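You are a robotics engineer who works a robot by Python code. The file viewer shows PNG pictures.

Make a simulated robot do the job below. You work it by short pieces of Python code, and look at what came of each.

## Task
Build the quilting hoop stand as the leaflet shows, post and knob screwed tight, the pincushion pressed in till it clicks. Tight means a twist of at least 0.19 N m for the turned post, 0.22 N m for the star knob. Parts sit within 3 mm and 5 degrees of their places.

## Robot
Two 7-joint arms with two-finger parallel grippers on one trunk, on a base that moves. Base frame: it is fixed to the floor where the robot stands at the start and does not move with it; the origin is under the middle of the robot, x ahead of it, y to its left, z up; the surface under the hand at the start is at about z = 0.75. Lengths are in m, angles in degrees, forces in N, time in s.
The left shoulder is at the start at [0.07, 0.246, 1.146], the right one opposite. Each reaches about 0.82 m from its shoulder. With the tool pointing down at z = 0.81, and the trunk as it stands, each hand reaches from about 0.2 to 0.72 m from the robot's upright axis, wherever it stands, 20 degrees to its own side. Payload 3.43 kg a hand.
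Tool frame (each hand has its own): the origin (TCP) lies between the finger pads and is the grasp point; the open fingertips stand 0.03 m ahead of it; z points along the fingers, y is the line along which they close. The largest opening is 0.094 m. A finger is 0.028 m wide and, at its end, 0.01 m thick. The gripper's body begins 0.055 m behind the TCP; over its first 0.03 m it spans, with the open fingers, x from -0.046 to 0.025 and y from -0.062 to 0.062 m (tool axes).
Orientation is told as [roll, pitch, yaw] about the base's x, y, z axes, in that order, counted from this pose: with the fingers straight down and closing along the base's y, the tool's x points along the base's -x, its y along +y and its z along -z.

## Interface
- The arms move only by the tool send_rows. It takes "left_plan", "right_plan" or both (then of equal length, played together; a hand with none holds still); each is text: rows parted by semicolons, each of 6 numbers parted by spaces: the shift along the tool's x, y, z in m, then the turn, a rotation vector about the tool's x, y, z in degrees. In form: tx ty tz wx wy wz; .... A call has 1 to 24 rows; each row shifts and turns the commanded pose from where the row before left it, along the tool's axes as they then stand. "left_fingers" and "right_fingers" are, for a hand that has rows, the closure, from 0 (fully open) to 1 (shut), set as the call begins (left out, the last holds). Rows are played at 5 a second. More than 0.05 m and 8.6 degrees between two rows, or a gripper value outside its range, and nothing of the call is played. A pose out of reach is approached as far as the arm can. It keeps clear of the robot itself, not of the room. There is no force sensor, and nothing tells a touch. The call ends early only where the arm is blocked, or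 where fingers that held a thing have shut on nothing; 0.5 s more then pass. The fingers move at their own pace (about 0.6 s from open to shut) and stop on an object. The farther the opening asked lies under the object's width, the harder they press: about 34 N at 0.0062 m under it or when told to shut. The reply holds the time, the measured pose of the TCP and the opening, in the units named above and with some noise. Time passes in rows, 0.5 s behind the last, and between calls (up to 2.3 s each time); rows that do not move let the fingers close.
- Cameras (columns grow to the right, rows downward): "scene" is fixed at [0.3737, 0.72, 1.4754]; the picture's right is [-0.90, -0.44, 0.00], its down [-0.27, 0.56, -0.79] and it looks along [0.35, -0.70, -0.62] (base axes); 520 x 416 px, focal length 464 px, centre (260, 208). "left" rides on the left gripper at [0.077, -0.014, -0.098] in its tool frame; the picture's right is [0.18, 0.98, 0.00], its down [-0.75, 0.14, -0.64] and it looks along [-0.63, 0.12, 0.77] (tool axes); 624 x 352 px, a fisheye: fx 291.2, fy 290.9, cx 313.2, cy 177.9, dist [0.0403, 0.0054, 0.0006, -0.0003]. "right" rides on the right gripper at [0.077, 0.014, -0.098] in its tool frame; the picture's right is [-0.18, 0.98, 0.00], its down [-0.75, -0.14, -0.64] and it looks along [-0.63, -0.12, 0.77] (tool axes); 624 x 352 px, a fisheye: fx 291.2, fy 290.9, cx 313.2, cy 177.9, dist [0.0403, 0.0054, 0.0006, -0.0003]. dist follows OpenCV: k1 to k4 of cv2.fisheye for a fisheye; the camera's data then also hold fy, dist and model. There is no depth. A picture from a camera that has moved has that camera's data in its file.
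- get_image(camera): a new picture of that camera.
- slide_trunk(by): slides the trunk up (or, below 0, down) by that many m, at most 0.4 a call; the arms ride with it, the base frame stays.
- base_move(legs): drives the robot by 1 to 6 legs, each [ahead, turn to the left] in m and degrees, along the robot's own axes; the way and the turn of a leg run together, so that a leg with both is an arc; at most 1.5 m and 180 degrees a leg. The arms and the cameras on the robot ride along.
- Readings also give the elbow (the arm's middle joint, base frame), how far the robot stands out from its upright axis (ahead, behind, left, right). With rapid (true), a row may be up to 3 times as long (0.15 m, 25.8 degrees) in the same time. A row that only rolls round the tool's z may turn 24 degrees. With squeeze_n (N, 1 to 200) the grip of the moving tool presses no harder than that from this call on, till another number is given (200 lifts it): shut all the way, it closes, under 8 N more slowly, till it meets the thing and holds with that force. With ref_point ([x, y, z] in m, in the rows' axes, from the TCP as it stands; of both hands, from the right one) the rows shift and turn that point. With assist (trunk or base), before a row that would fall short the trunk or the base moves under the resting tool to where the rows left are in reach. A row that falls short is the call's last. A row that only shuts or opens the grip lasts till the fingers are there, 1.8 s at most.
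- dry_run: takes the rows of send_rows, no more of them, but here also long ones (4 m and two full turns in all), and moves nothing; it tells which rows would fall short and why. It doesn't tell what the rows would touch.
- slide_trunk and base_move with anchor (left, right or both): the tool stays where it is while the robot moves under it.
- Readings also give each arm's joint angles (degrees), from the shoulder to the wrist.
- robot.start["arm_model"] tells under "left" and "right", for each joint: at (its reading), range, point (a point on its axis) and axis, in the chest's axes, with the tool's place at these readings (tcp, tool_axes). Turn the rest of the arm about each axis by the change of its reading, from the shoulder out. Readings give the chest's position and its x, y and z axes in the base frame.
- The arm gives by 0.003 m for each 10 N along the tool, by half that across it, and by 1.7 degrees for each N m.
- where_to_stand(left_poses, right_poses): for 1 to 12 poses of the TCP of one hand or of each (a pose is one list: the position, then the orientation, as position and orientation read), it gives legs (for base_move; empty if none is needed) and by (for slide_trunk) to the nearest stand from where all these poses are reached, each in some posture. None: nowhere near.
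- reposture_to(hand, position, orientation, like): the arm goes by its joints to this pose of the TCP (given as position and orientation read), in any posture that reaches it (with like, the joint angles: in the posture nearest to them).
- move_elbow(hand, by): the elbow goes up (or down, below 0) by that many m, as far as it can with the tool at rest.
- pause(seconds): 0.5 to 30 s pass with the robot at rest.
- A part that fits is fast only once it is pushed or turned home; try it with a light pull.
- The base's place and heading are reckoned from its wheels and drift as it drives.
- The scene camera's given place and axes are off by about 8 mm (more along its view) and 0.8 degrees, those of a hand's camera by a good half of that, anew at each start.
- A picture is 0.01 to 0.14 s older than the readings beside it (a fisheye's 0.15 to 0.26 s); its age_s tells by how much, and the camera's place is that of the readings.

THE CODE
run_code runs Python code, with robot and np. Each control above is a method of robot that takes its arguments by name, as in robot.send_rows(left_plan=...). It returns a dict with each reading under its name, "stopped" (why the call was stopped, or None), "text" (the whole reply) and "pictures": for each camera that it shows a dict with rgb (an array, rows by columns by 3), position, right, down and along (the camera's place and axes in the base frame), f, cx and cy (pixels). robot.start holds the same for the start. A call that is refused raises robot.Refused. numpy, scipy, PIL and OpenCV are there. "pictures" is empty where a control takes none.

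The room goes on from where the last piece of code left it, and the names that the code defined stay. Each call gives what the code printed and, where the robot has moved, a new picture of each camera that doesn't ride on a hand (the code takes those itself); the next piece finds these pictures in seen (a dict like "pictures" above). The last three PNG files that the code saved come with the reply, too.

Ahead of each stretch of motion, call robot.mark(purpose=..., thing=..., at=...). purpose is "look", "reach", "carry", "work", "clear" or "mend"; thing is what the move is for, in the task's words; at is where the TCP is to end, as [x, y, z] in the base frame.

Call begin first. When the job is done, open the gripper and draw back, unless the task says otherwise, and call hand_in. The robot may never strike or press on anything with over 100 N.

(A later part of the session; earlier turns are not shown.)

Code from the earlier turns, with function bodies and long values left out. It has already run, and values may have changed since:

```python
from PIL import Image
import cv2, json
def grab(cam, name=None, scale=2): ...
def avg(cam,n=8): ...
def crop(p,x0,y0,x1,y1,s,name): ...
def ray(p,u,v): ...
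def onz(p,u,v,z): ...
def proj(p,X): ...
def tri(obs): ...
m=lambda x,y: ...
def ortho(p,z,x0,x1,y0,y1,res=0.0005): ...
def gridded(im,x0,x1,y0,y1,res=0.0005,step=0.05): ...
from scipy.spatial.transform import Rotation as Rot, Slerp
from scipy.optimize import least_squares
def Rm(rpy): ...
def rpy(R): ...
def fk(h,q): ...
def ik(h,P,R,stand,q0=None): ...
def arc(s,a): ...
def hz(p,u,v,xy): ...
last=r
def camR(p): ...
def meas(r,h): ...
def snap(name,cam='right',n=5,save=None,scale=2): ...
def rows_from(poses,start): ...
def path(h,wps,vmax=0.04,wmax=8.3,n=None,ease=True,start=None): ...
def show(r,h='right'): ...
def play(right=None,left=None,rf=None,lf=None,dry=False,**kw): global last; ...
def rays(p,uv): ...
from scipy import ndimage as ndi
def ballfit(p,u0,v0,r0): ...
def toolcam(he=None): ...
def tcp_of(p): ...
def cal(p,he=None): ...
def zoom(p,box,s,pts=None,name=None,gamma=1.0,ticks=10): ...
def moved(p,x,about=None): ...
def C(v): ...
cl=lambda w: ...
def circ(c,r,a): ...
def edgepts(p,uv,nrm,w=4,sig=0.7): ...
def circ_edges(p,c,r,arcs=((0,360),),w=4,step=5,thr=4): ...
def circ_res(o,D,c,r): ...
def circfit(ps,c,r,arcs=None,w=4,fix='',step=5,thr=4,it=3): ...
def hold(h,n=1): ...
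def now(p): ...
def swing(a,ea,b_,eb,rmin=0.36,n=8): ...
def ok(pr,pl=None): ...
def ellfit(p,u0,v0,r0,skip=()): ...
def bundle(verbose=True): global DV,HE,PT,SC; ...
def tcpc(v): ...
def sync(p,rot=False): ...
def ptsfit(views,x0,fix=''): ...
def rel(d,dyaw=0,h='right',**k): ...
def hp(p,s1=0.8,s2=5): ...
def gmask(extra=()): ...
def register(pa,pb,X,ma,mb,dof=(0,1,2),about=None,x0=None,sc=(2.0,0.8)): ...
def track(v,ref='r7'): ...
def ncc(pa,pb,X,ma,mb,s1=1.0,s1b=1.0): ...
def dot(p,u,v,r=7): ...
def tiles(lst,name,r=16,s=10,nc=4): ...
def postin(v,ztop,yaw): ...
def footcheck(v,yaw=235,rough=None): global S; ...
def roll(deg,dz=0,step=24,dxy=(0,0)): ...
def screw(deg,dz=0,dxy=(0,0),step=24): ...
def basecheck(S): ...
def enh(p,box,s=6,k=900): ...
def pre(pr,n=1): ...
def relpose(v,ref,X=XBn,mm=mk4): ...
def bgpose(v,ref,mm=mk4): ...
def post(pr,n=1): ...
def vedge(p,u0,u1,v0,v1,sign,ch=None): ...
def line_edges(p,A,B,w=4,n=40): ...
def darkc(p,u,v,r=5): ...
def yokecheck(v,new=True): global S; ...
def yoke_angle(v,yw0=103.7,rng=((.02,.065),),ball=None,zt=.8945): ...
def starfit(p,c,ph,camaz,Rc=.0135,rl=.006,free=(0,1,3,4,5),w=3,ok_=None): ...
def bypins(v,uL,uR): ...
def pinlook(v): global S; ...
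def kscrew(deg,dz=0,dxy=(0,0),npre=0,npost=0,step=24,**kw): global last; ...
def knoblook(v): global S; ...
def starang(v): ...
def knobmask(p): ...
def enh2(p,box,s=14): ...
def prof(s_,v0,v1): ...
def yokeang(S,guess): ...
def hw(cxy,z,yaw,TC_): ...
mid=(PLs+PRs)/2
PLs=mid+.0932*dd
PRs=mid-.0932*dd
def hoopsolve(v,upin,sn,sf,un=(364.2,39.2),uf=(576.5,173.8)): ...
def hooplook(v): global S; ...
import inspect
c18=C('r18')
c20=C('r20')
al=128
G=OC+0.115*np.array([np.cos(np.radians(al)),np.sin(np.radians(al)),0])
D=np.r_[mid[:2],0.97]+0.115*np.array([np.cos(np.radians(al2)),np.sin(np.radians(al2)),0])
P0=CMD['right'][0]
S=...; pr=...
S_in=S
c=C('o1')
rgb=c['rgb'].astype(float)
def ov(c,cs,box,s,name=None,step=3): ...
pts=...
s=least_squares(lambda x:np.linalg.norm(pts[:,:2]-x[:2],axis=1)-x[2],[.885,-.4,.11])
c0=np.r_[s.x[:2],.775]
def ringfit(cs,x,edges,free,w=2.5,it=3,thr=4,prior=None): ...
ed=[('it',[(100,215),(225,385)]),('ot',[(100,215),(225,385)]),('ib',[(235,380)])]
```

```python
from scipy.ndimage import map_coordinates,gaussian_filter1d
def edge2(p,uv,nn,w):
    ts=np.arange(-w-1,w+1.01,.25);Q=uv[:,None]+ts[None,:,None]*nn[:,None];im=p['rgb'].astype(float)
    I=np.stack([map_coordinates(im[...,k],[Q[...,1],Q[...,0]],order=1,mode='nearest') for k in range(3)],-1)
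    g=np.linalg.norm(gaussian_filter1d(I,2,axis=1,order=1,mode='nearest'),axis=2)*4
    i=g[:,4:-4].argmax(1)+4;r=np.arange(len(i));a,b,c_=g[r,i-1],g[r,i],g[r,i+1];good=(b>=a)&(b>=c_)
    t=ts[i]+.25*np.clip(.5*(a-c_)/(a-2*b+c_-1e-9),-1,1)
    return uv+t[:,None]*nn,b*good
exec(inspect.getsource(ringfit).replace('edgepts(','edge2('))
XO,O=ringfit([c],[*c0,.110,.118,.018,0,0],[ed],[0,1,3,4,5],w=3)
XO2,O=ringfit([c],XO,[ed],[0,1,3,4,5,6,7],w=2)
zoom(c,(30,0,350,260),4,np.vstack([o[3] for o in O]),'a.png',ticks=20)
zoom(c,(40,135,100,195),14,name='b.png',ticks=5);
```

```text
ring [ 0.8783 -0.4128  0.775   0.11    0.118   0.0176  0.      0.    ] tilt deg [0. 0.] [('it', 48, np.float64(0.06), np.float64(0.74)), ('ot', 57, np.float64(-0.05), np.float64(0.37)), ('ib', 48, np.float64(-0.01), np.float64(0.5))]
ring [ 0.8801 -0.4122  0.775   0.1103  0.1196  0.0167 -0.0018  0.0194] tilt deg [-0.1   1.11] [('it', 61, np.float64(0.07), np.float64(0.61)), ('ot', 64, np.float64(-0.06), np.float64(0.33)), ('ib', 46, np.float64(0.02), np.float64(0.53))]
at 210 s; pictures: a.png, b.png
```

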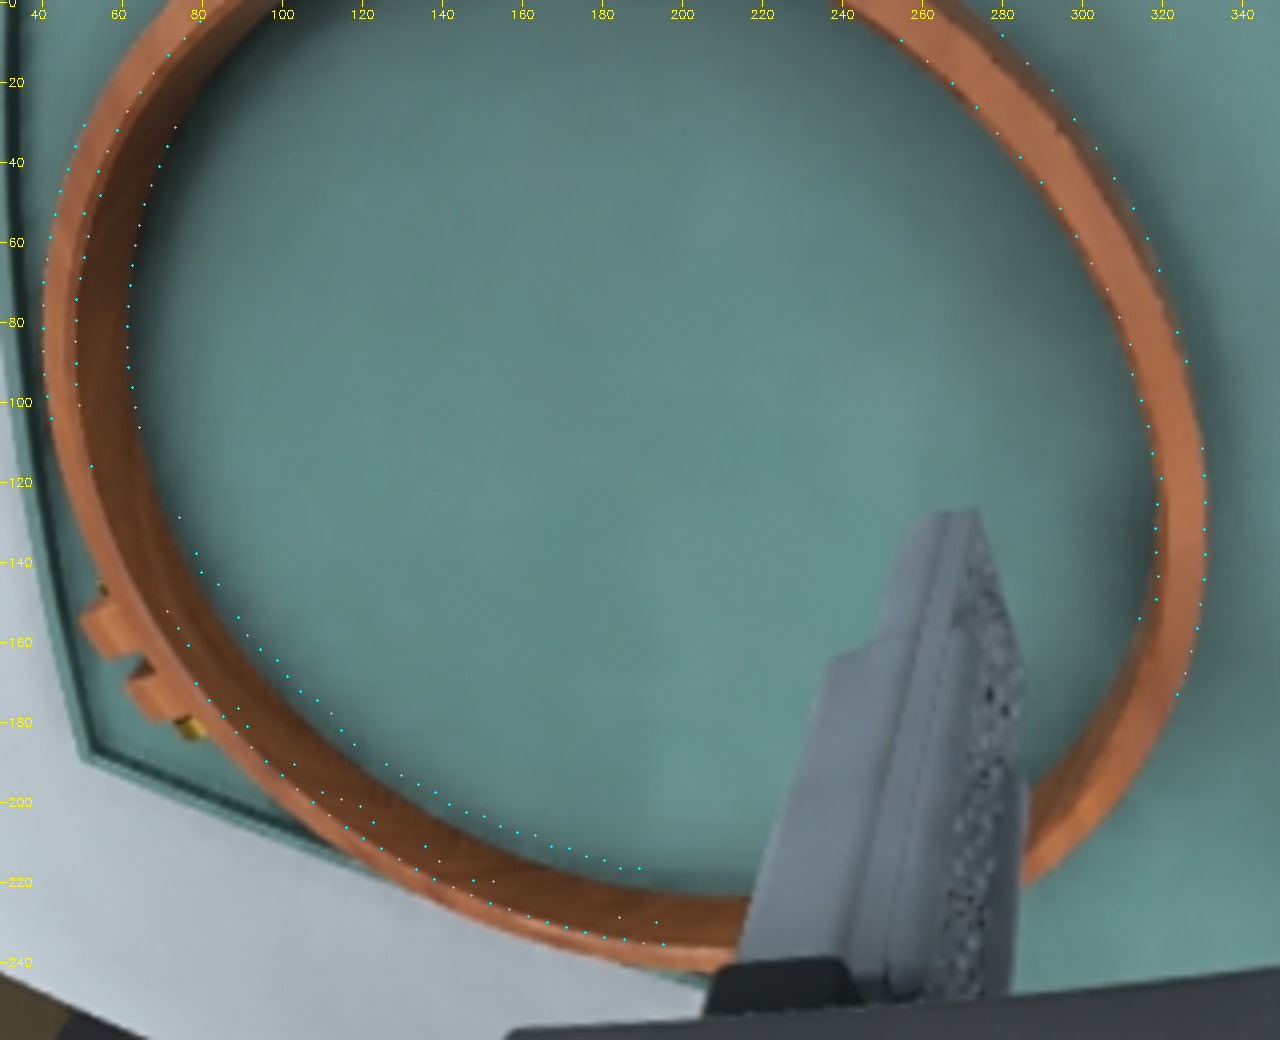

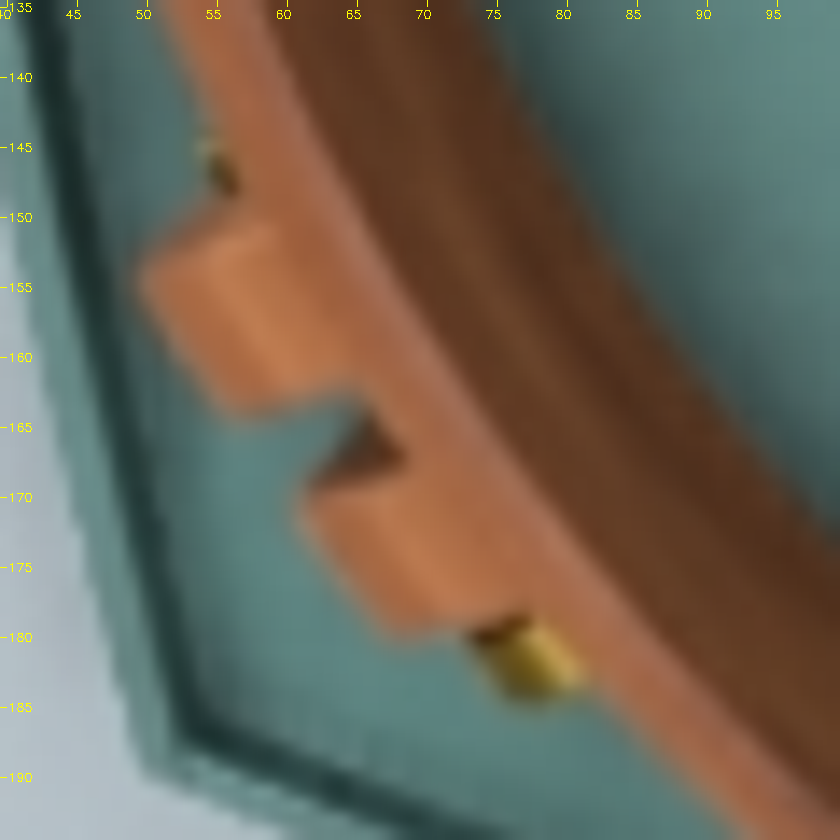

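```python
def silh(p,box,excl=(),thr=0.055):
    rgb=p['rgb'].astype(float);ch=ndi.gaussian_filter(rgb[...,0]-rgb[...,1]*1.18,0.5)
    up=cv2.resize(ch,None,fx=4,fy=4,interpolation=cv2.INTER_CUBIC)>0
    cs,_=cv2.findContours(up.astype(np.uint8),cv2.RETR_LIST,cv2.CHAIN_APPROX_NONE);q=np.vstack([k[:,0] for k in cs if len(k)>600]).astype(float)
    q=(q+.5)/4-.5;t=np.roll(q,-10,0)-np.roll(q,10,0);t/=np.linalg.norm(t,axis=1)[:,None]+1e-9;q,t=q[::14],t[::14]
    inb=lambda b:(q[:,0]>b[0])&(q[:,1]>b[1])&(q[:,0]<b[2])&(q[:,1]<b[3]);m=inb(box)
    for b in excl:m&=~inb(b)
    e,st=edge2(p,q[m],np.c_[t[m,1],-t[m,0]],1.5);return e[st>3]
def silres(p,uv,x):
    Rr=Rot.from_rotvec([x[6],x[7],0]).as_matrix();o=(np.array(p['position'])-x[:3])@Rr
    def g(uv):
        D=rays(p,uv)@Rr;rr=np.array([np.linalg.norm((o+D*((z-o[2])/D[:,2])[:,None])[:,:2],axis=1) for z in (0,-x[5])])
        return np.array([rr.max(0)-x[3],rr.min(0)-x[4]])
    a=g(uv);gr=np.hypot(g(uv+[.5,0])-a,g(uv+[0,.5])-a)*2;r=a/gr
    return np.where(abs(r[0])<abs(r[1]),r[0],r[1])
def silfit(ps,uvs,x,free):
    x=np.array(x,float)
    def f(y):
        z=x.copy();z[free]=y;return np.concatenate([silres(p,u,z) for p,u in zip(ps,uvs)])
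    for sc in (3,.5):s=least_squares(f,x[free],loss='cauchy',f_scale=sc,x_scale=.001);x[free]=s.x
    print('ring',x[:6].round(4),'tilt',np.degrees(x[6:]).round(2),len(s.fun),np.median(abs(s.fun)).round(2));return x
U1=silh(c,(30,3,350,260),[(45,138,85,190),(200,120,292,260)])
XO=silfit([c],[U1],[.882,-.412,.775,.111,.119,.018,0,0],[0,1,3,4,5])
XO2=silfit([c],[U1],XO,[0,1,3,4,5,6,7])
U20=silh(c20,(3,3,240,260),[(0,40,25,95),(195,160,240,260),(120,243,240,260)]);U18=silh(c18,(40,3,280,230),[(55,60,88,105),(185,128,280,260)])
X20=silfit([c20],[U20],[.876,-.414,.775,.111,.119,.018,0,0],[0,1,3,4,5]);X18=silfit([c18],[U18],[.876,-.414,.775,.111,.119,.018,0,0],[0,1,3,4,5])
silfit([c18,c20],[U18,U20],X18,[0,1,2,3,4,5])
zoom(c,(30,0,350,260),4,U1,'a.png',ticks=20)
for pr_ in [((57,164.7),(60.7,170.3)),((49,155),(68.3,180.6))]:
    g=np.mean([onz(c,*u,0.775) for u in pr_],0)-XO[:3];print(np.degrees(np.arctan2(g[1],g[0])),np.linalg.norm(g))
ov(dict(SC,rgb=S['rgb']),[np.r_[XO[:3],XO[4]],np.r_[XO[:2],XO[2]-XO[5],XO[4]]],(220,100,330,170),11,'c.png');
```

```text
ring [ 0.8855 -0.4118  0.775   0.1133  0.1209  0.0189] tilt [0. 0.] 243 0.19
ring [ 0.8852 -0.4117  0.775   0.113   0.1207  0.0189] tilt [-0.16 -0.22] 243 0.14
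ring [ 0.8784 -0.4131  0.775   0.1124  0.1195  0.0193] tilt [0. 0.] 260 0.15
ring [ 0.8781 -0.4138  0.775   0.1128  0.1199  0.0192] tilt [0. 0.] 193 0.14
ring [ 0.8772 -0.414   0.7763  0.112   0.1188  0.0194] tilt [0. 0.] 453 0.25
-52.08083800418649 0.13574008659967124
-51.85692478422858 0.13659776352953698
at 210 s; pictures: a.png, c.png
```

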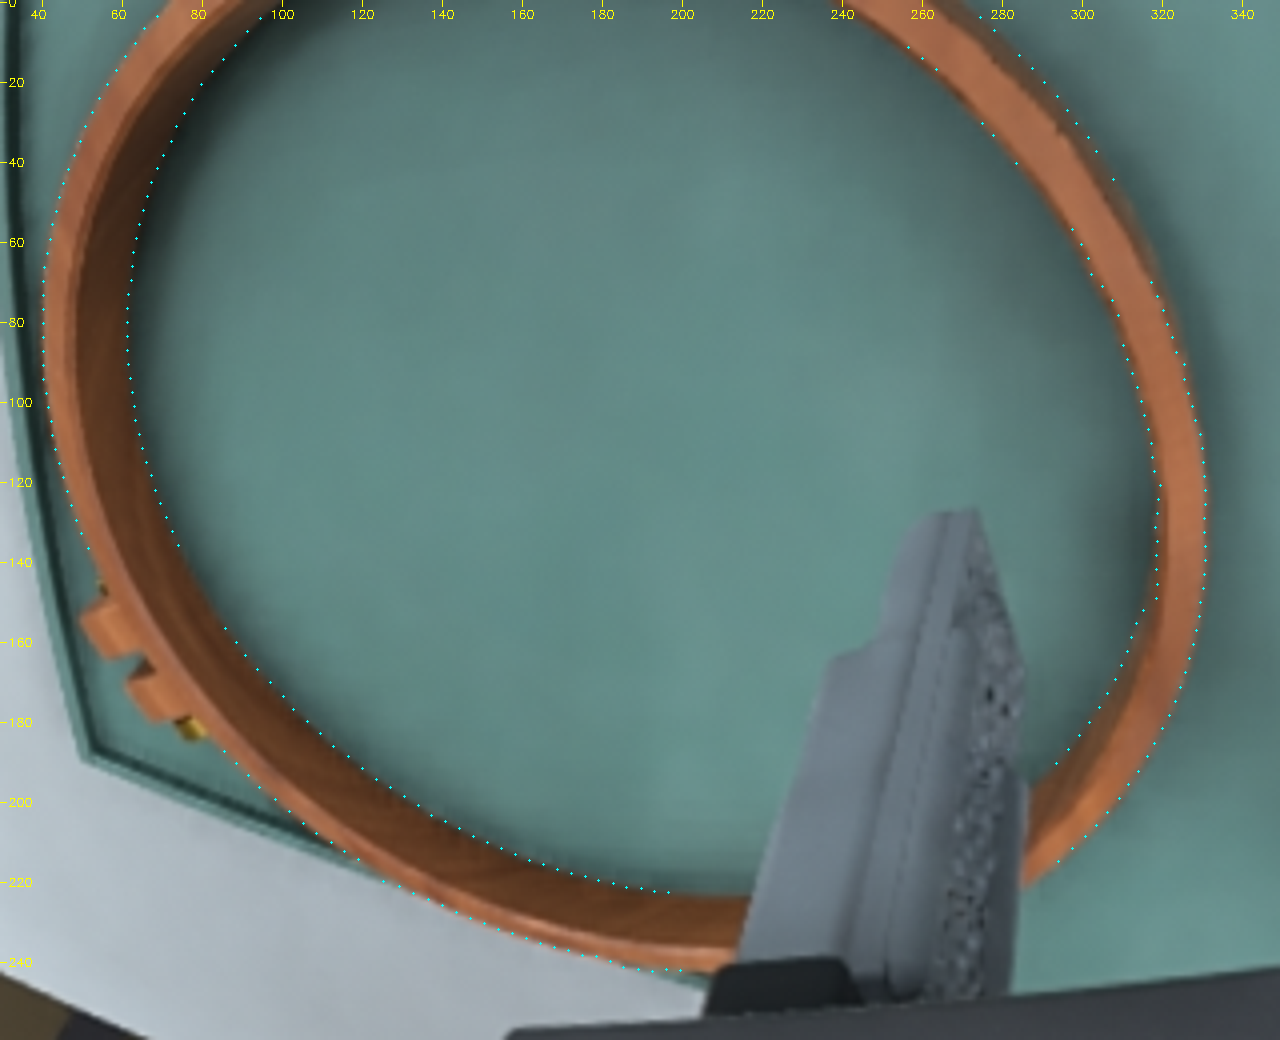

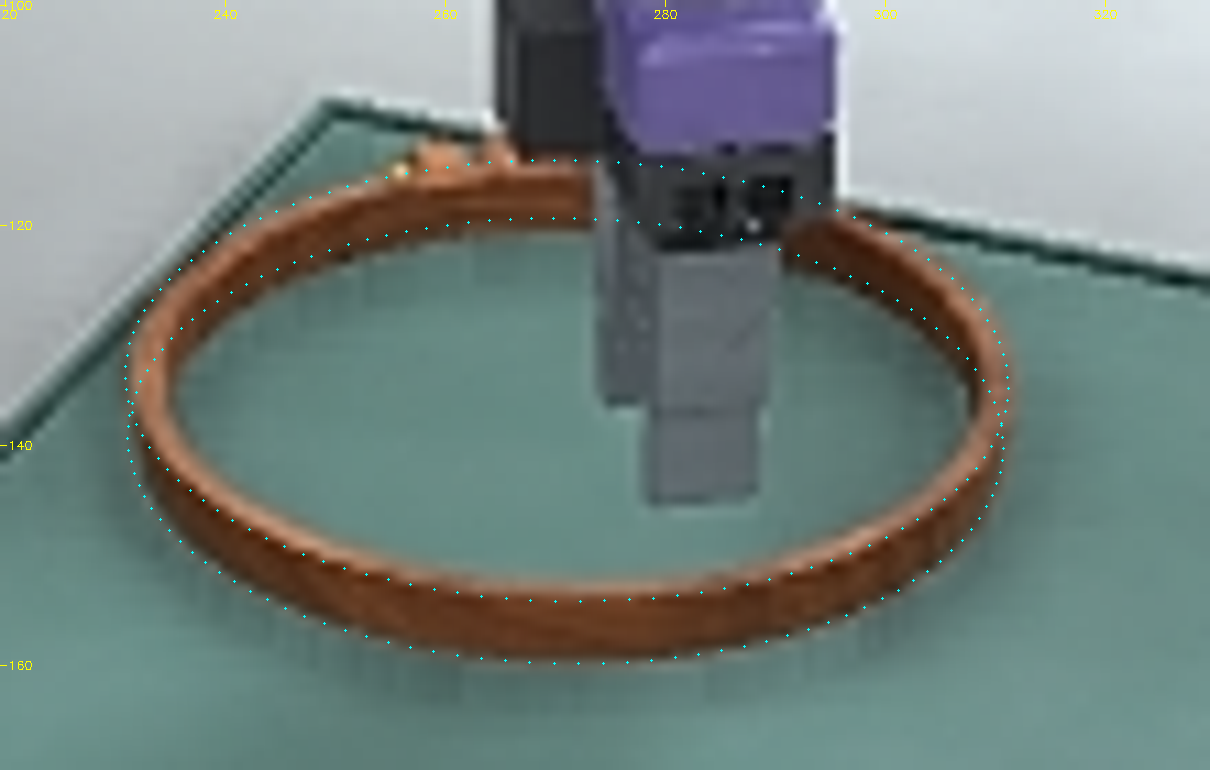

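```python
G=np.array([0.8120,-0.3183,0.7975])
robot.mark(purpose='reach',thing='outer hoop',at=list(G))
pr=path('right',[(G,(0,0,38))],vmax=0.02);play(post(pr,1),rf=cl(0.026))
p=snap('o2');now(p);c2=C('o2')
U2=silh(c2,(3,3,350,260),[(0,150,70,240),(190,120,312,260)])
X2=silfit([c2],[U2],[.8838,-.4112,.777,.112,.1195,.0187,0,0],[0,1,3,4,5])
X12=silfit([c,c2],[U1,U2],X2,[0,1,2,3,4,5])
P,R=tcpc('o2');print('centre in tool',R.T@(X12[:3]-P))
zoom(c2,(0,0,400,300),3,U2,'a.png',ticks=20);
```

```text
t 211.3 right pos [ 0.8137 -0.32    0.7985] ori [-0.1, 0.1, 38.1] open 0.026 q [146.4, 61.8, -39.2, 77.5, -9.6, -44.5, -40.0] | cmd [ 0.812  -0.3183  0.7975] [ 0.  0. 38.] err mm [ 1.7 -1.7  1. ] stopped None
tcp by cam [ 0.8138 -0.3215  0.7984] [-0.09  0.31 38.04] dev mm [ 1.8 -3.2  0.9] dev deg [-0.26  0.19  0.04]
ring [ 0.8822 -0.4119  0.777   0.11    0.1174  0.0184] tilt [0. 0.] 174 0.16
ring [ 0.8872 -0.4127  0.7739  0.1146  0.1212  0.0202] tilt [0. 0.] 417 0.35
centre in tool [-0.0017 -0.117   0.0247]
at 211 s; pictures: scene, a.png
```

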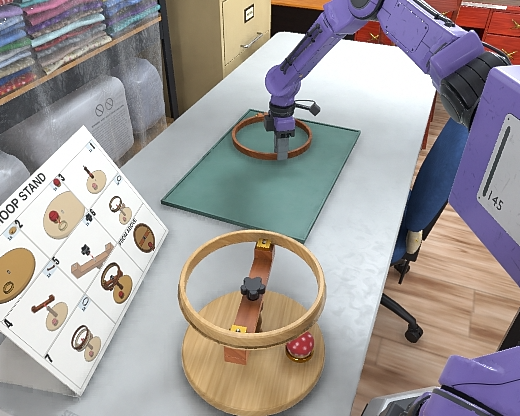

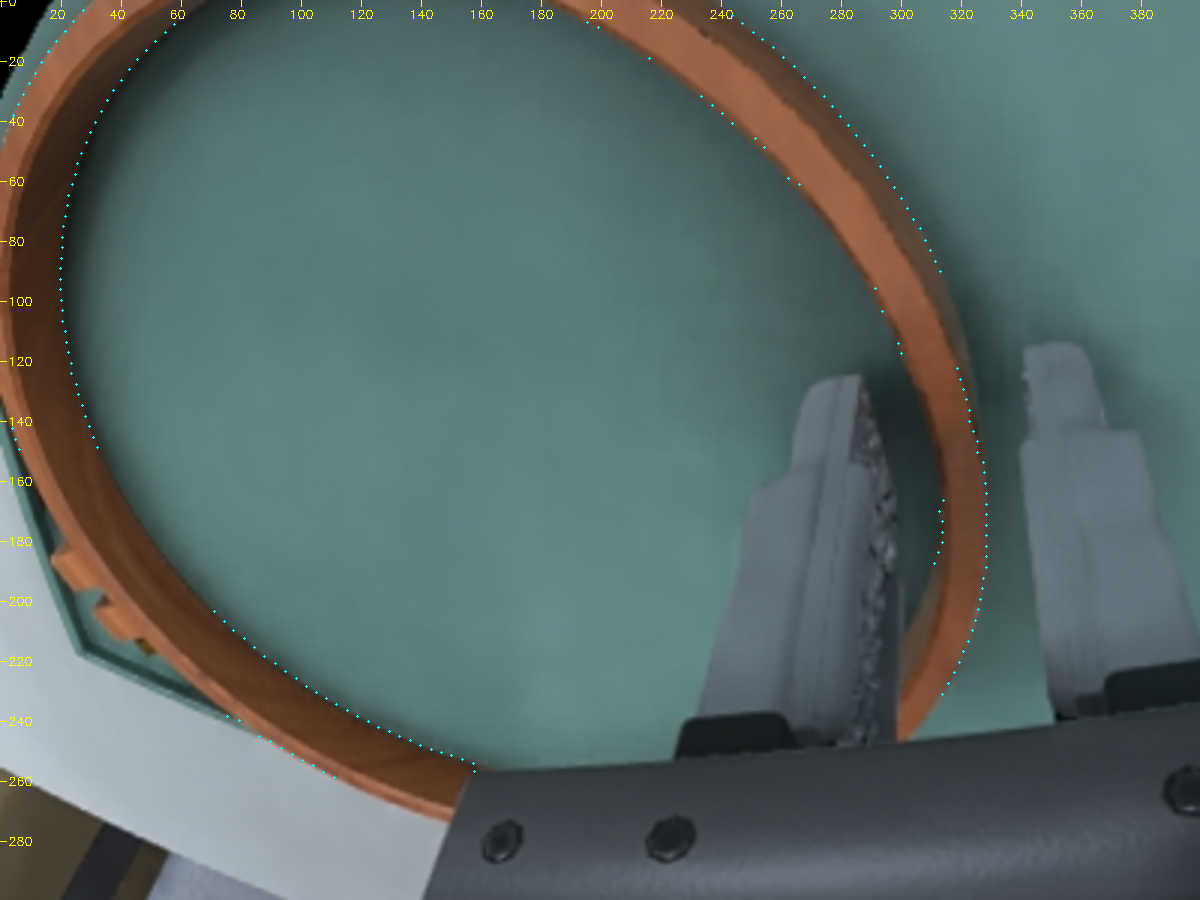

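```python
robot.mark(purpose='reach',thing='outer hoop',at=list(G-[0,0,0.0025]))
play(rel([0,0,-0.0025],vmax=0.004))
play(hold('right',1),rf=1.0,squeeze_n=200)
p=snap('o3');now(p)
robot.mark(purpose='carry',thing='outer hoop',at=list(D))
pr=path('right',[(G+[0,0.0,0.05],(0,0,38))],vmax=0.018);play(post(pr,1))
p=snap('o4');now(p)
EX=[(0,150,70,240),(215,110,380,260),(100,250,400,300)]
for v in ('o3','o4'):
    cc=C(v);U=silh(cc,(3,3,350,260),EX);P,R=tcpc(v)
    X=silfit([cc],[U],[*(P+R@[0,-.115,.02]),.1112,.1187,.0187,0,0],[0,1,2,4,5,6,7]);print('centre in tool',R.T@(X[:3]-P),'tilt in tool',np.degrees(R.T@[X[6],X[7],0]))
zoom(cc,(0,0,400,300),3,U,'a.png',ticks=20);
```

```text
t 211.8 right pos [ 0.814  -0.3206  0.7954] ori [-0.1, 0.1, 38.1] open 0.026 q [145.9, 62.1, -38.7, 77.2, -9.9, -44.3, -39.9] | cmd [ 0.812  -0.3183  0.795 ] [ 0.  0. 38.] err mm [ 2.  -2.3  0.4] stopped None
t 212.4 right pos [ 0.814  -0.3206  0.7953] ori [-0.1, 0.1, 38.1] open 0.0082 q [145.8, 62.1, -38.6, 77.2, -9.8, -44.3, -39.9] | cmd [ 0.812  -0.3183  0.795 ] [ 0.  0. 38.] err mm [ 2.  -2.3  0.3] stopped None
tcp by cam [ 0.8141 -0.322   0.7949] [-0.14  0.26 37.94] dev mm [ 2.1 -3.7 -0.1] dev deg [-0.27  0.12 -0.06]
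t 213.6 right pos [ 0.813  -0.3202  0.851 ] ori [0.1, 0.2, 38.2] open 0.0081 q [155.1, 55.1, -46.8, 82.0, -5.4, -48.3, -40.6] | cmd [ 0.812  -0.3183  0.8475] [ 0.  0. 38.] err mm [ 1.  -1.9  3.5] stopped None
tcp by cam [ 0.8125 -0.3227  0.8493] [ 0.03  0.22 38.09] dev mm [ 0.5 -4.4  1.8] dev deg [-0.11  0.19  0.09]
ring [ 0.8841 -0.4131  0.7754  0.1112  0.1189  0.0188] tilt [-0.44 -0.05] 123 0.12
centre in tool [ 0.0007 -0.1148  0.0198] tilt in tool [0.3796 0.2308 0.0012]
ring [ 0.8831 -0.4134  0.8288  0.1112  0.1189  0.0184] tilt [-0.04  0.04] 139 0.11
centre in tool [ 0.0003 -0.115   0.0204] tilt in tool [0.0077 0.0623 0.0001]
at 214 s; pictures: scene, a.png
```

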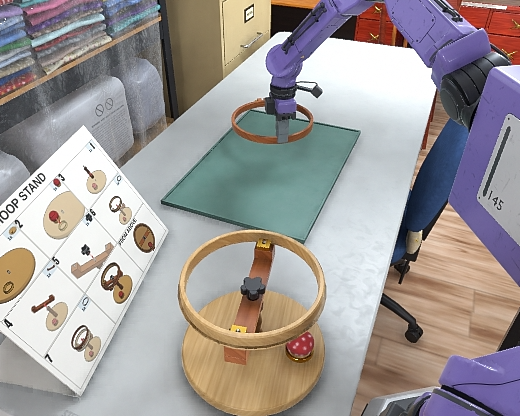

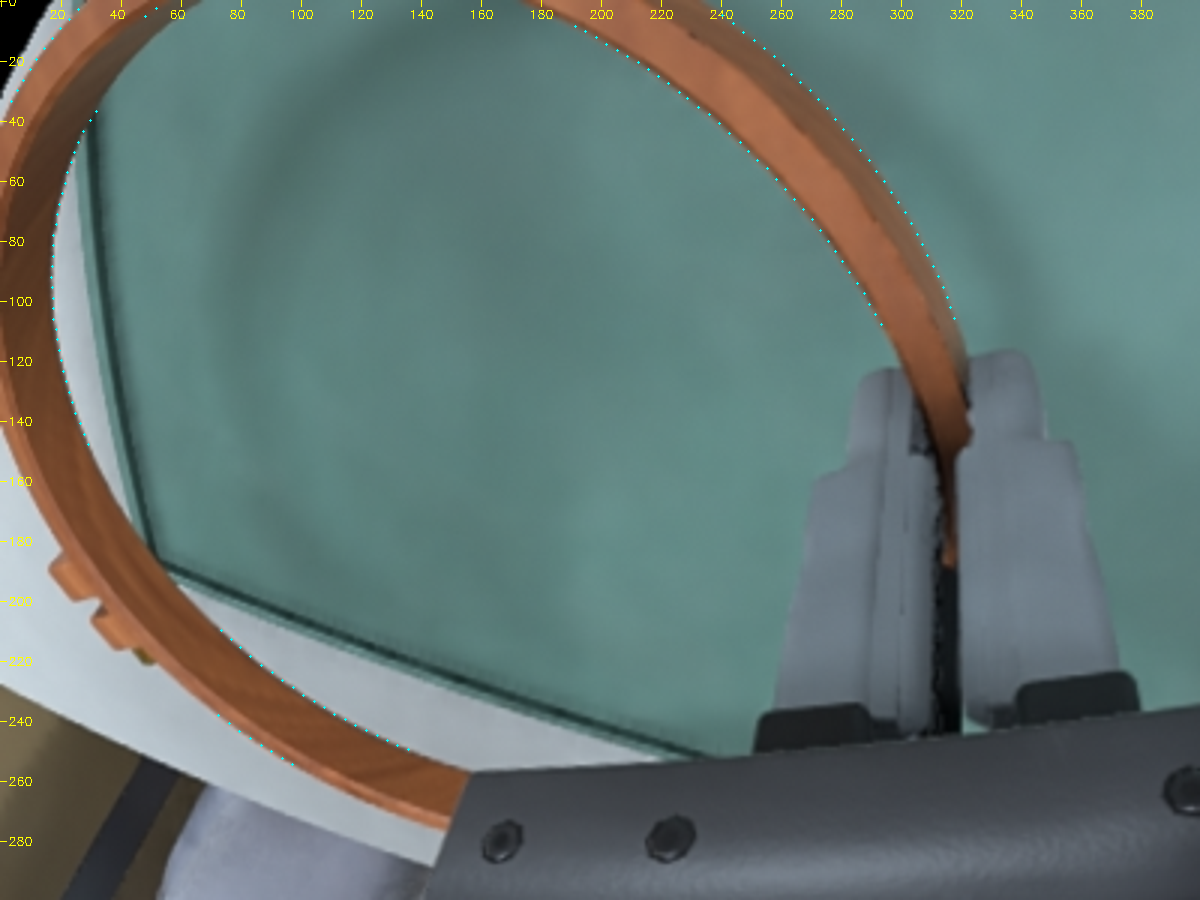

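```python
Sc=dict(SC,rgb=S_in['rgb'])
XI,O=ringfit([Sc],[*mid[:2],.9415,.102,.110,.023,0,0],[[('it',[(0,360)]),('ot',[(0,360)]),('ib',[(215,270),(300,375)])]],[0,1,2,3,5],w=1.5)
ov(Sc,[np.r_[XI[:3],XI[3]],np.r_[XI[:3],XI[4]]],(170,220,340,360),7,'b.png')
TCo=np.array([0.0003,-0.115,0.0204]);yo=-75.8
w=hw(mid[:2],0.995,yo,TCo);D=np.array(w[0]);print(w)
robot.mark(purpose='carry',thing='outer hoop',at=[D[0],D[1],0.973])
pr=path('right',[((0.805,-0.25,0.94),(0,0,22)),((0.775,-0.05,1.02),(0,0,-20)),(D+[0.003,-0.02,0.025],(0,0,yo)),w])
if ok(pr):
    play(post(pr,1));p=snap('o5');now(p);S=avg('scene',10)
    zoom(p,(0,0,400,300),3,None,'a.png',ticks=20);zoom(S,(160,190,345,380),6,name='c.png')
```

```text
ring [0.5973 0.2746 0.9433 0.1041 0.11   0.023  0.     0.    ] tilt deg [0. 0.] [('it', 143, np.float64(-0.02), np.float64(0.19)), ('ot', 135, np.float64(-0.01), np.float64(0.23)), ('ib', 52, np.float64(-0.01), np.float64(0.09))]
((np.float64(0.7097198730735447), np.float64(0.30044401202428767), 0.995), (0, 0, -75.8))
19 every row is in reach
t 218.0 right pos [0.7116 0.3006 0.9943] ori [0.0, -0.4, -75.6] open 0.0081 q [136.2, -13.0, 2.7, 75.8, 27.7, -70.3, 139.4] | cmd [0.7097 0.3004 0.995 ] [  0.    0.  -75.8] err mm [ 1.9  0.2 -0.7] stopped None
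tcp by cam [0.7104 0.2995 0.9935] [  0.05  -0.29 -75.69] dev mm [ 0.7 -1.  -1.5] dev deg [-0.27 -0.12  0.11]
at 218 s; pictures: scene, b.png, a.png, c.png
```

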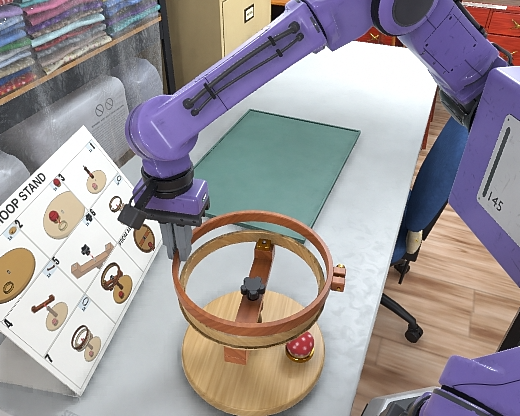

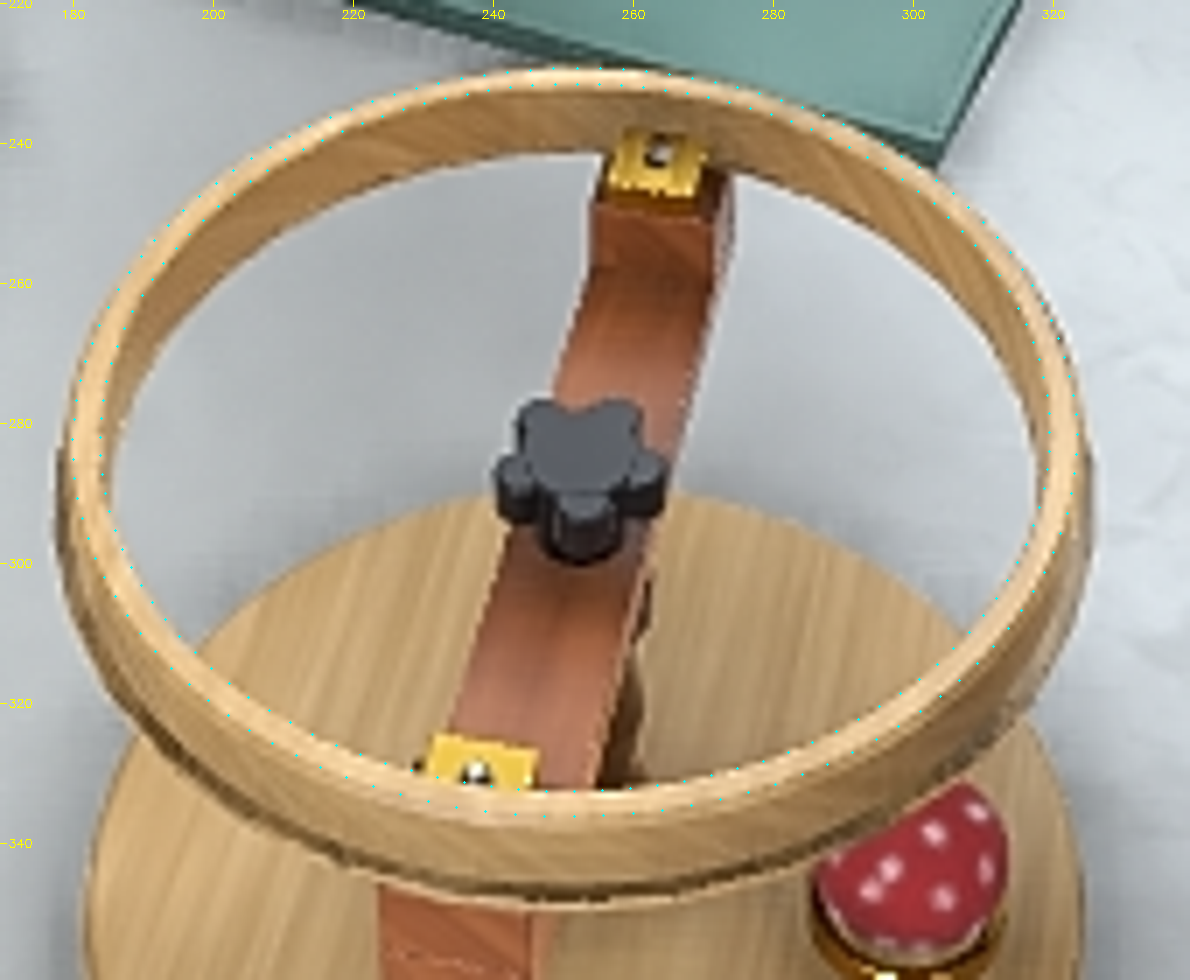

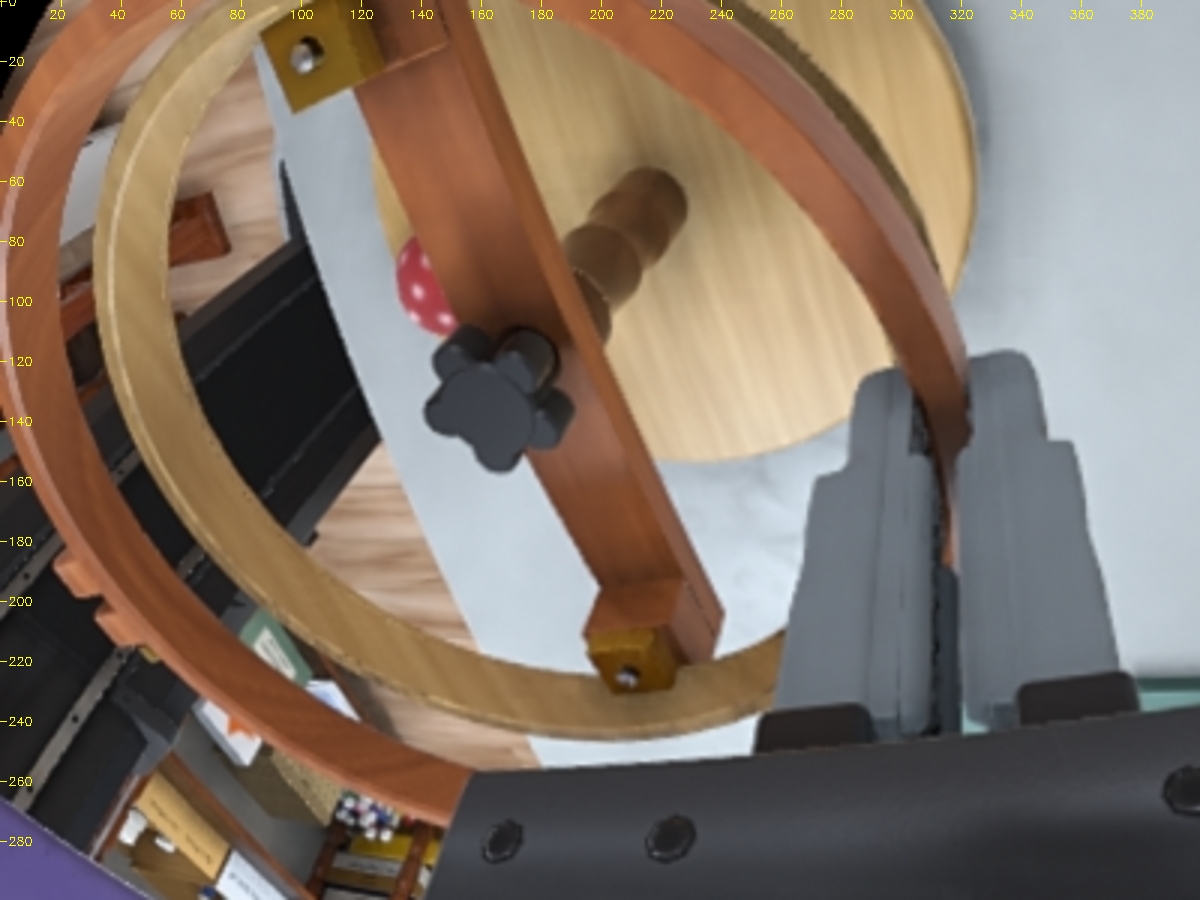

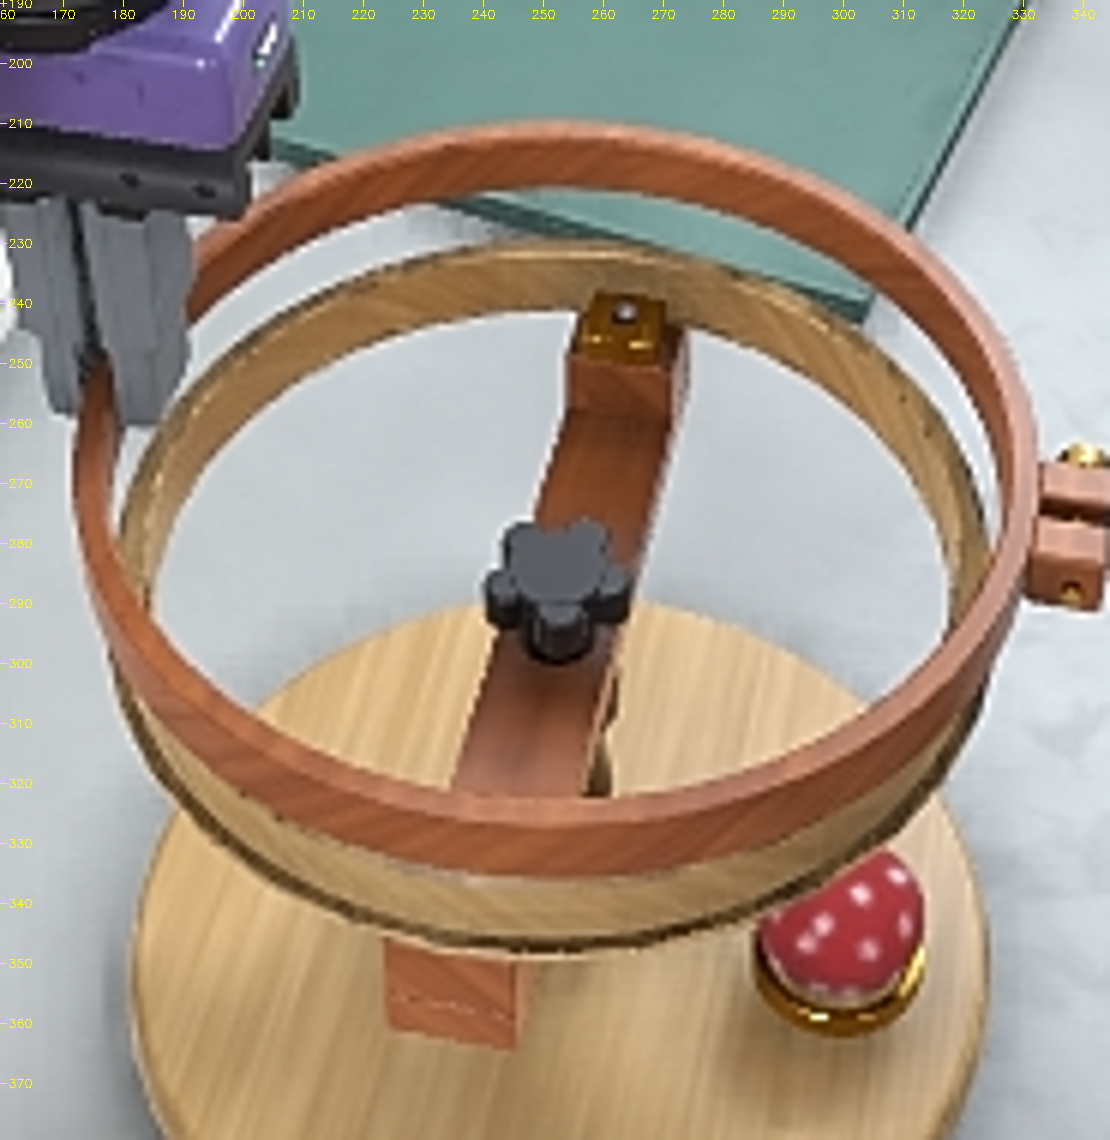

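```python
def both(v,S,zin=None,edS=None,edH=None):
    cc=C(v);P,R=tcpc(v);Sc=dict(SC,rgb=S['rgb']);x0=[*(P+R@TCo),.1112,.1189,.0186,0,0]
    print('outer scene');xs,Os=ringfit([Sc],x0,[edS or [('it',[(35,190)]),('ot',[(205,340)]),('ib',[(215,335)]),('ob',[(50,180)])]],[0,1,2,4,5,6,7],w=2)
    print('outer hand');xh,Oh=ringfit([cc],x0,[[('it',[(26,65)]),('ot',[(120,135),(170,185),(205,245)]),('ib',[(110,240)]),('ob',[(28,60)])]],[0,1,2,4,5,6,7],w=2)
    print('inner hand');xi,Oi=ringfit([cc],[*mid[:2],.9415,.1025,.109,.023,0,0],[edH or [('ot',[(120,300)]),('ib',[(116,270),(296,315)])]],[0,1,2,4,5,6,7],w=2.5)
    zoom(cc,(0,0,400,300),3,np.vstack([o[3] for o in Oh+Oi]),'a.png',ticks=20);zoom(S,(160,190,350,380),6,np.vstack([o[3] for o in Os]),name='c.png')
    return xs,xh,xi
xs,xh,xi=both('o5',S)
print('inner scene');xis,_=ringfit([dict(SC,rgb=S_in['rgb'])],[*mid[:2],.9415,.1025,.109,.023,0,0],[[('it',[(40,190)]),('ot',[(230,370)]),('ib',[(215,270),(300,375)])]],[0,1,2,4,5,6,7],w=1.5)
cc=C('o5')
print('pins',proj(cc,PLs),proj(cc,PRs))
xk,E=starfit(cc,[*mid[:2],.9195],191.2,-95,.014,.0065,free=(0,1,3),w=4)
def tri2(a,b):
    A=np.array(SC['position']);B=np.array(cc['position']);da=a-A;db=b-B;t=np.linalg.lstsq(np.c_[da,-db],B-A,rcond=None)[0];return A+t[0]*da,B+t[1]*db
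mo=lambda x:x[:3]-[0,0,x[5]/2]
print('outer mid',tri2(mo(xs),mo(xh)));print('inner mid',tri2(mo(xis),mo(xi)))
tiles([('o5',*proj(cc,PLs)),('o5',*proj(cc,PRs)),(S,338,275)],'b.png',r=16,s=13,nc=3)
```

```text
outer scene
ring [0.5985 0.2703 0.9659 0.1112 0.1265 0.0065 0.0204 0.0007] tilt deg [1.17 0.04] [('it', 58, np.float64(-0.03), np.float64(0.19)), ('ot', 49, np.float64(-0.33), np.float64(0.51)), ('ib', 47, np.float64(0.05), np.float64(0.13)), ('ob', 47, np.float64(0.12), np.float64(0.55))]
outer hand
ring [ 0.5991  0.2712  0.9726  0.1112  0.119   0.0188 -0.006  -0.0144] tilt deg [-0.34 -0.82] [('it', 14, np.float64(-0.02), np.float64(0.11)), ('ot', 19, np.float64(0.01), np.float64(0.13)), ('ib', 52, np.float64(0.01), np.float64(0.18)), ('ob', 11, np.float64(0.3), np.float64(0.32))]
inner hand
ring [ 0.6001  0.2742  0.9403  0.1025  0.1096  0.0219 -0.0056  0.0081] tilt deg [-0.32  0.47] [('ot', 72, np.float64(0.01), np.float64(0.11)), ('ib', 68, np.float64(-0.0), np.float64(0.2))]
inner scene
ring [0.5944 0.2804 0.9493 0.1025 0.1098 0.0212 0.0029 0.0012] tilt deg [0.17 0.07] [('it', 60, np.float64(0.02), np.float64(0.12)), ('ot', 53, np.float64(0.01), np.float64(0.09)), ('ib', 52, np.float64(0.01), np.float64(0.08))]
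pins [100.3168  18.3475] [208.6315 226.1728]
star [  0.5971   0.2708   0.9195 190.9868   0.014    0.0065] 0.15 29
outer mid (array([0.5985, 0.2703, 0.9626]), array([0.5985, 0.2706, 0.9624]))
inner mid (array([0.5988, 0.2719, 0.9282]), array([0.5989, 0.273 , 0.9274]))
at 218 s; pictures: a.png, c.png, b.png
```

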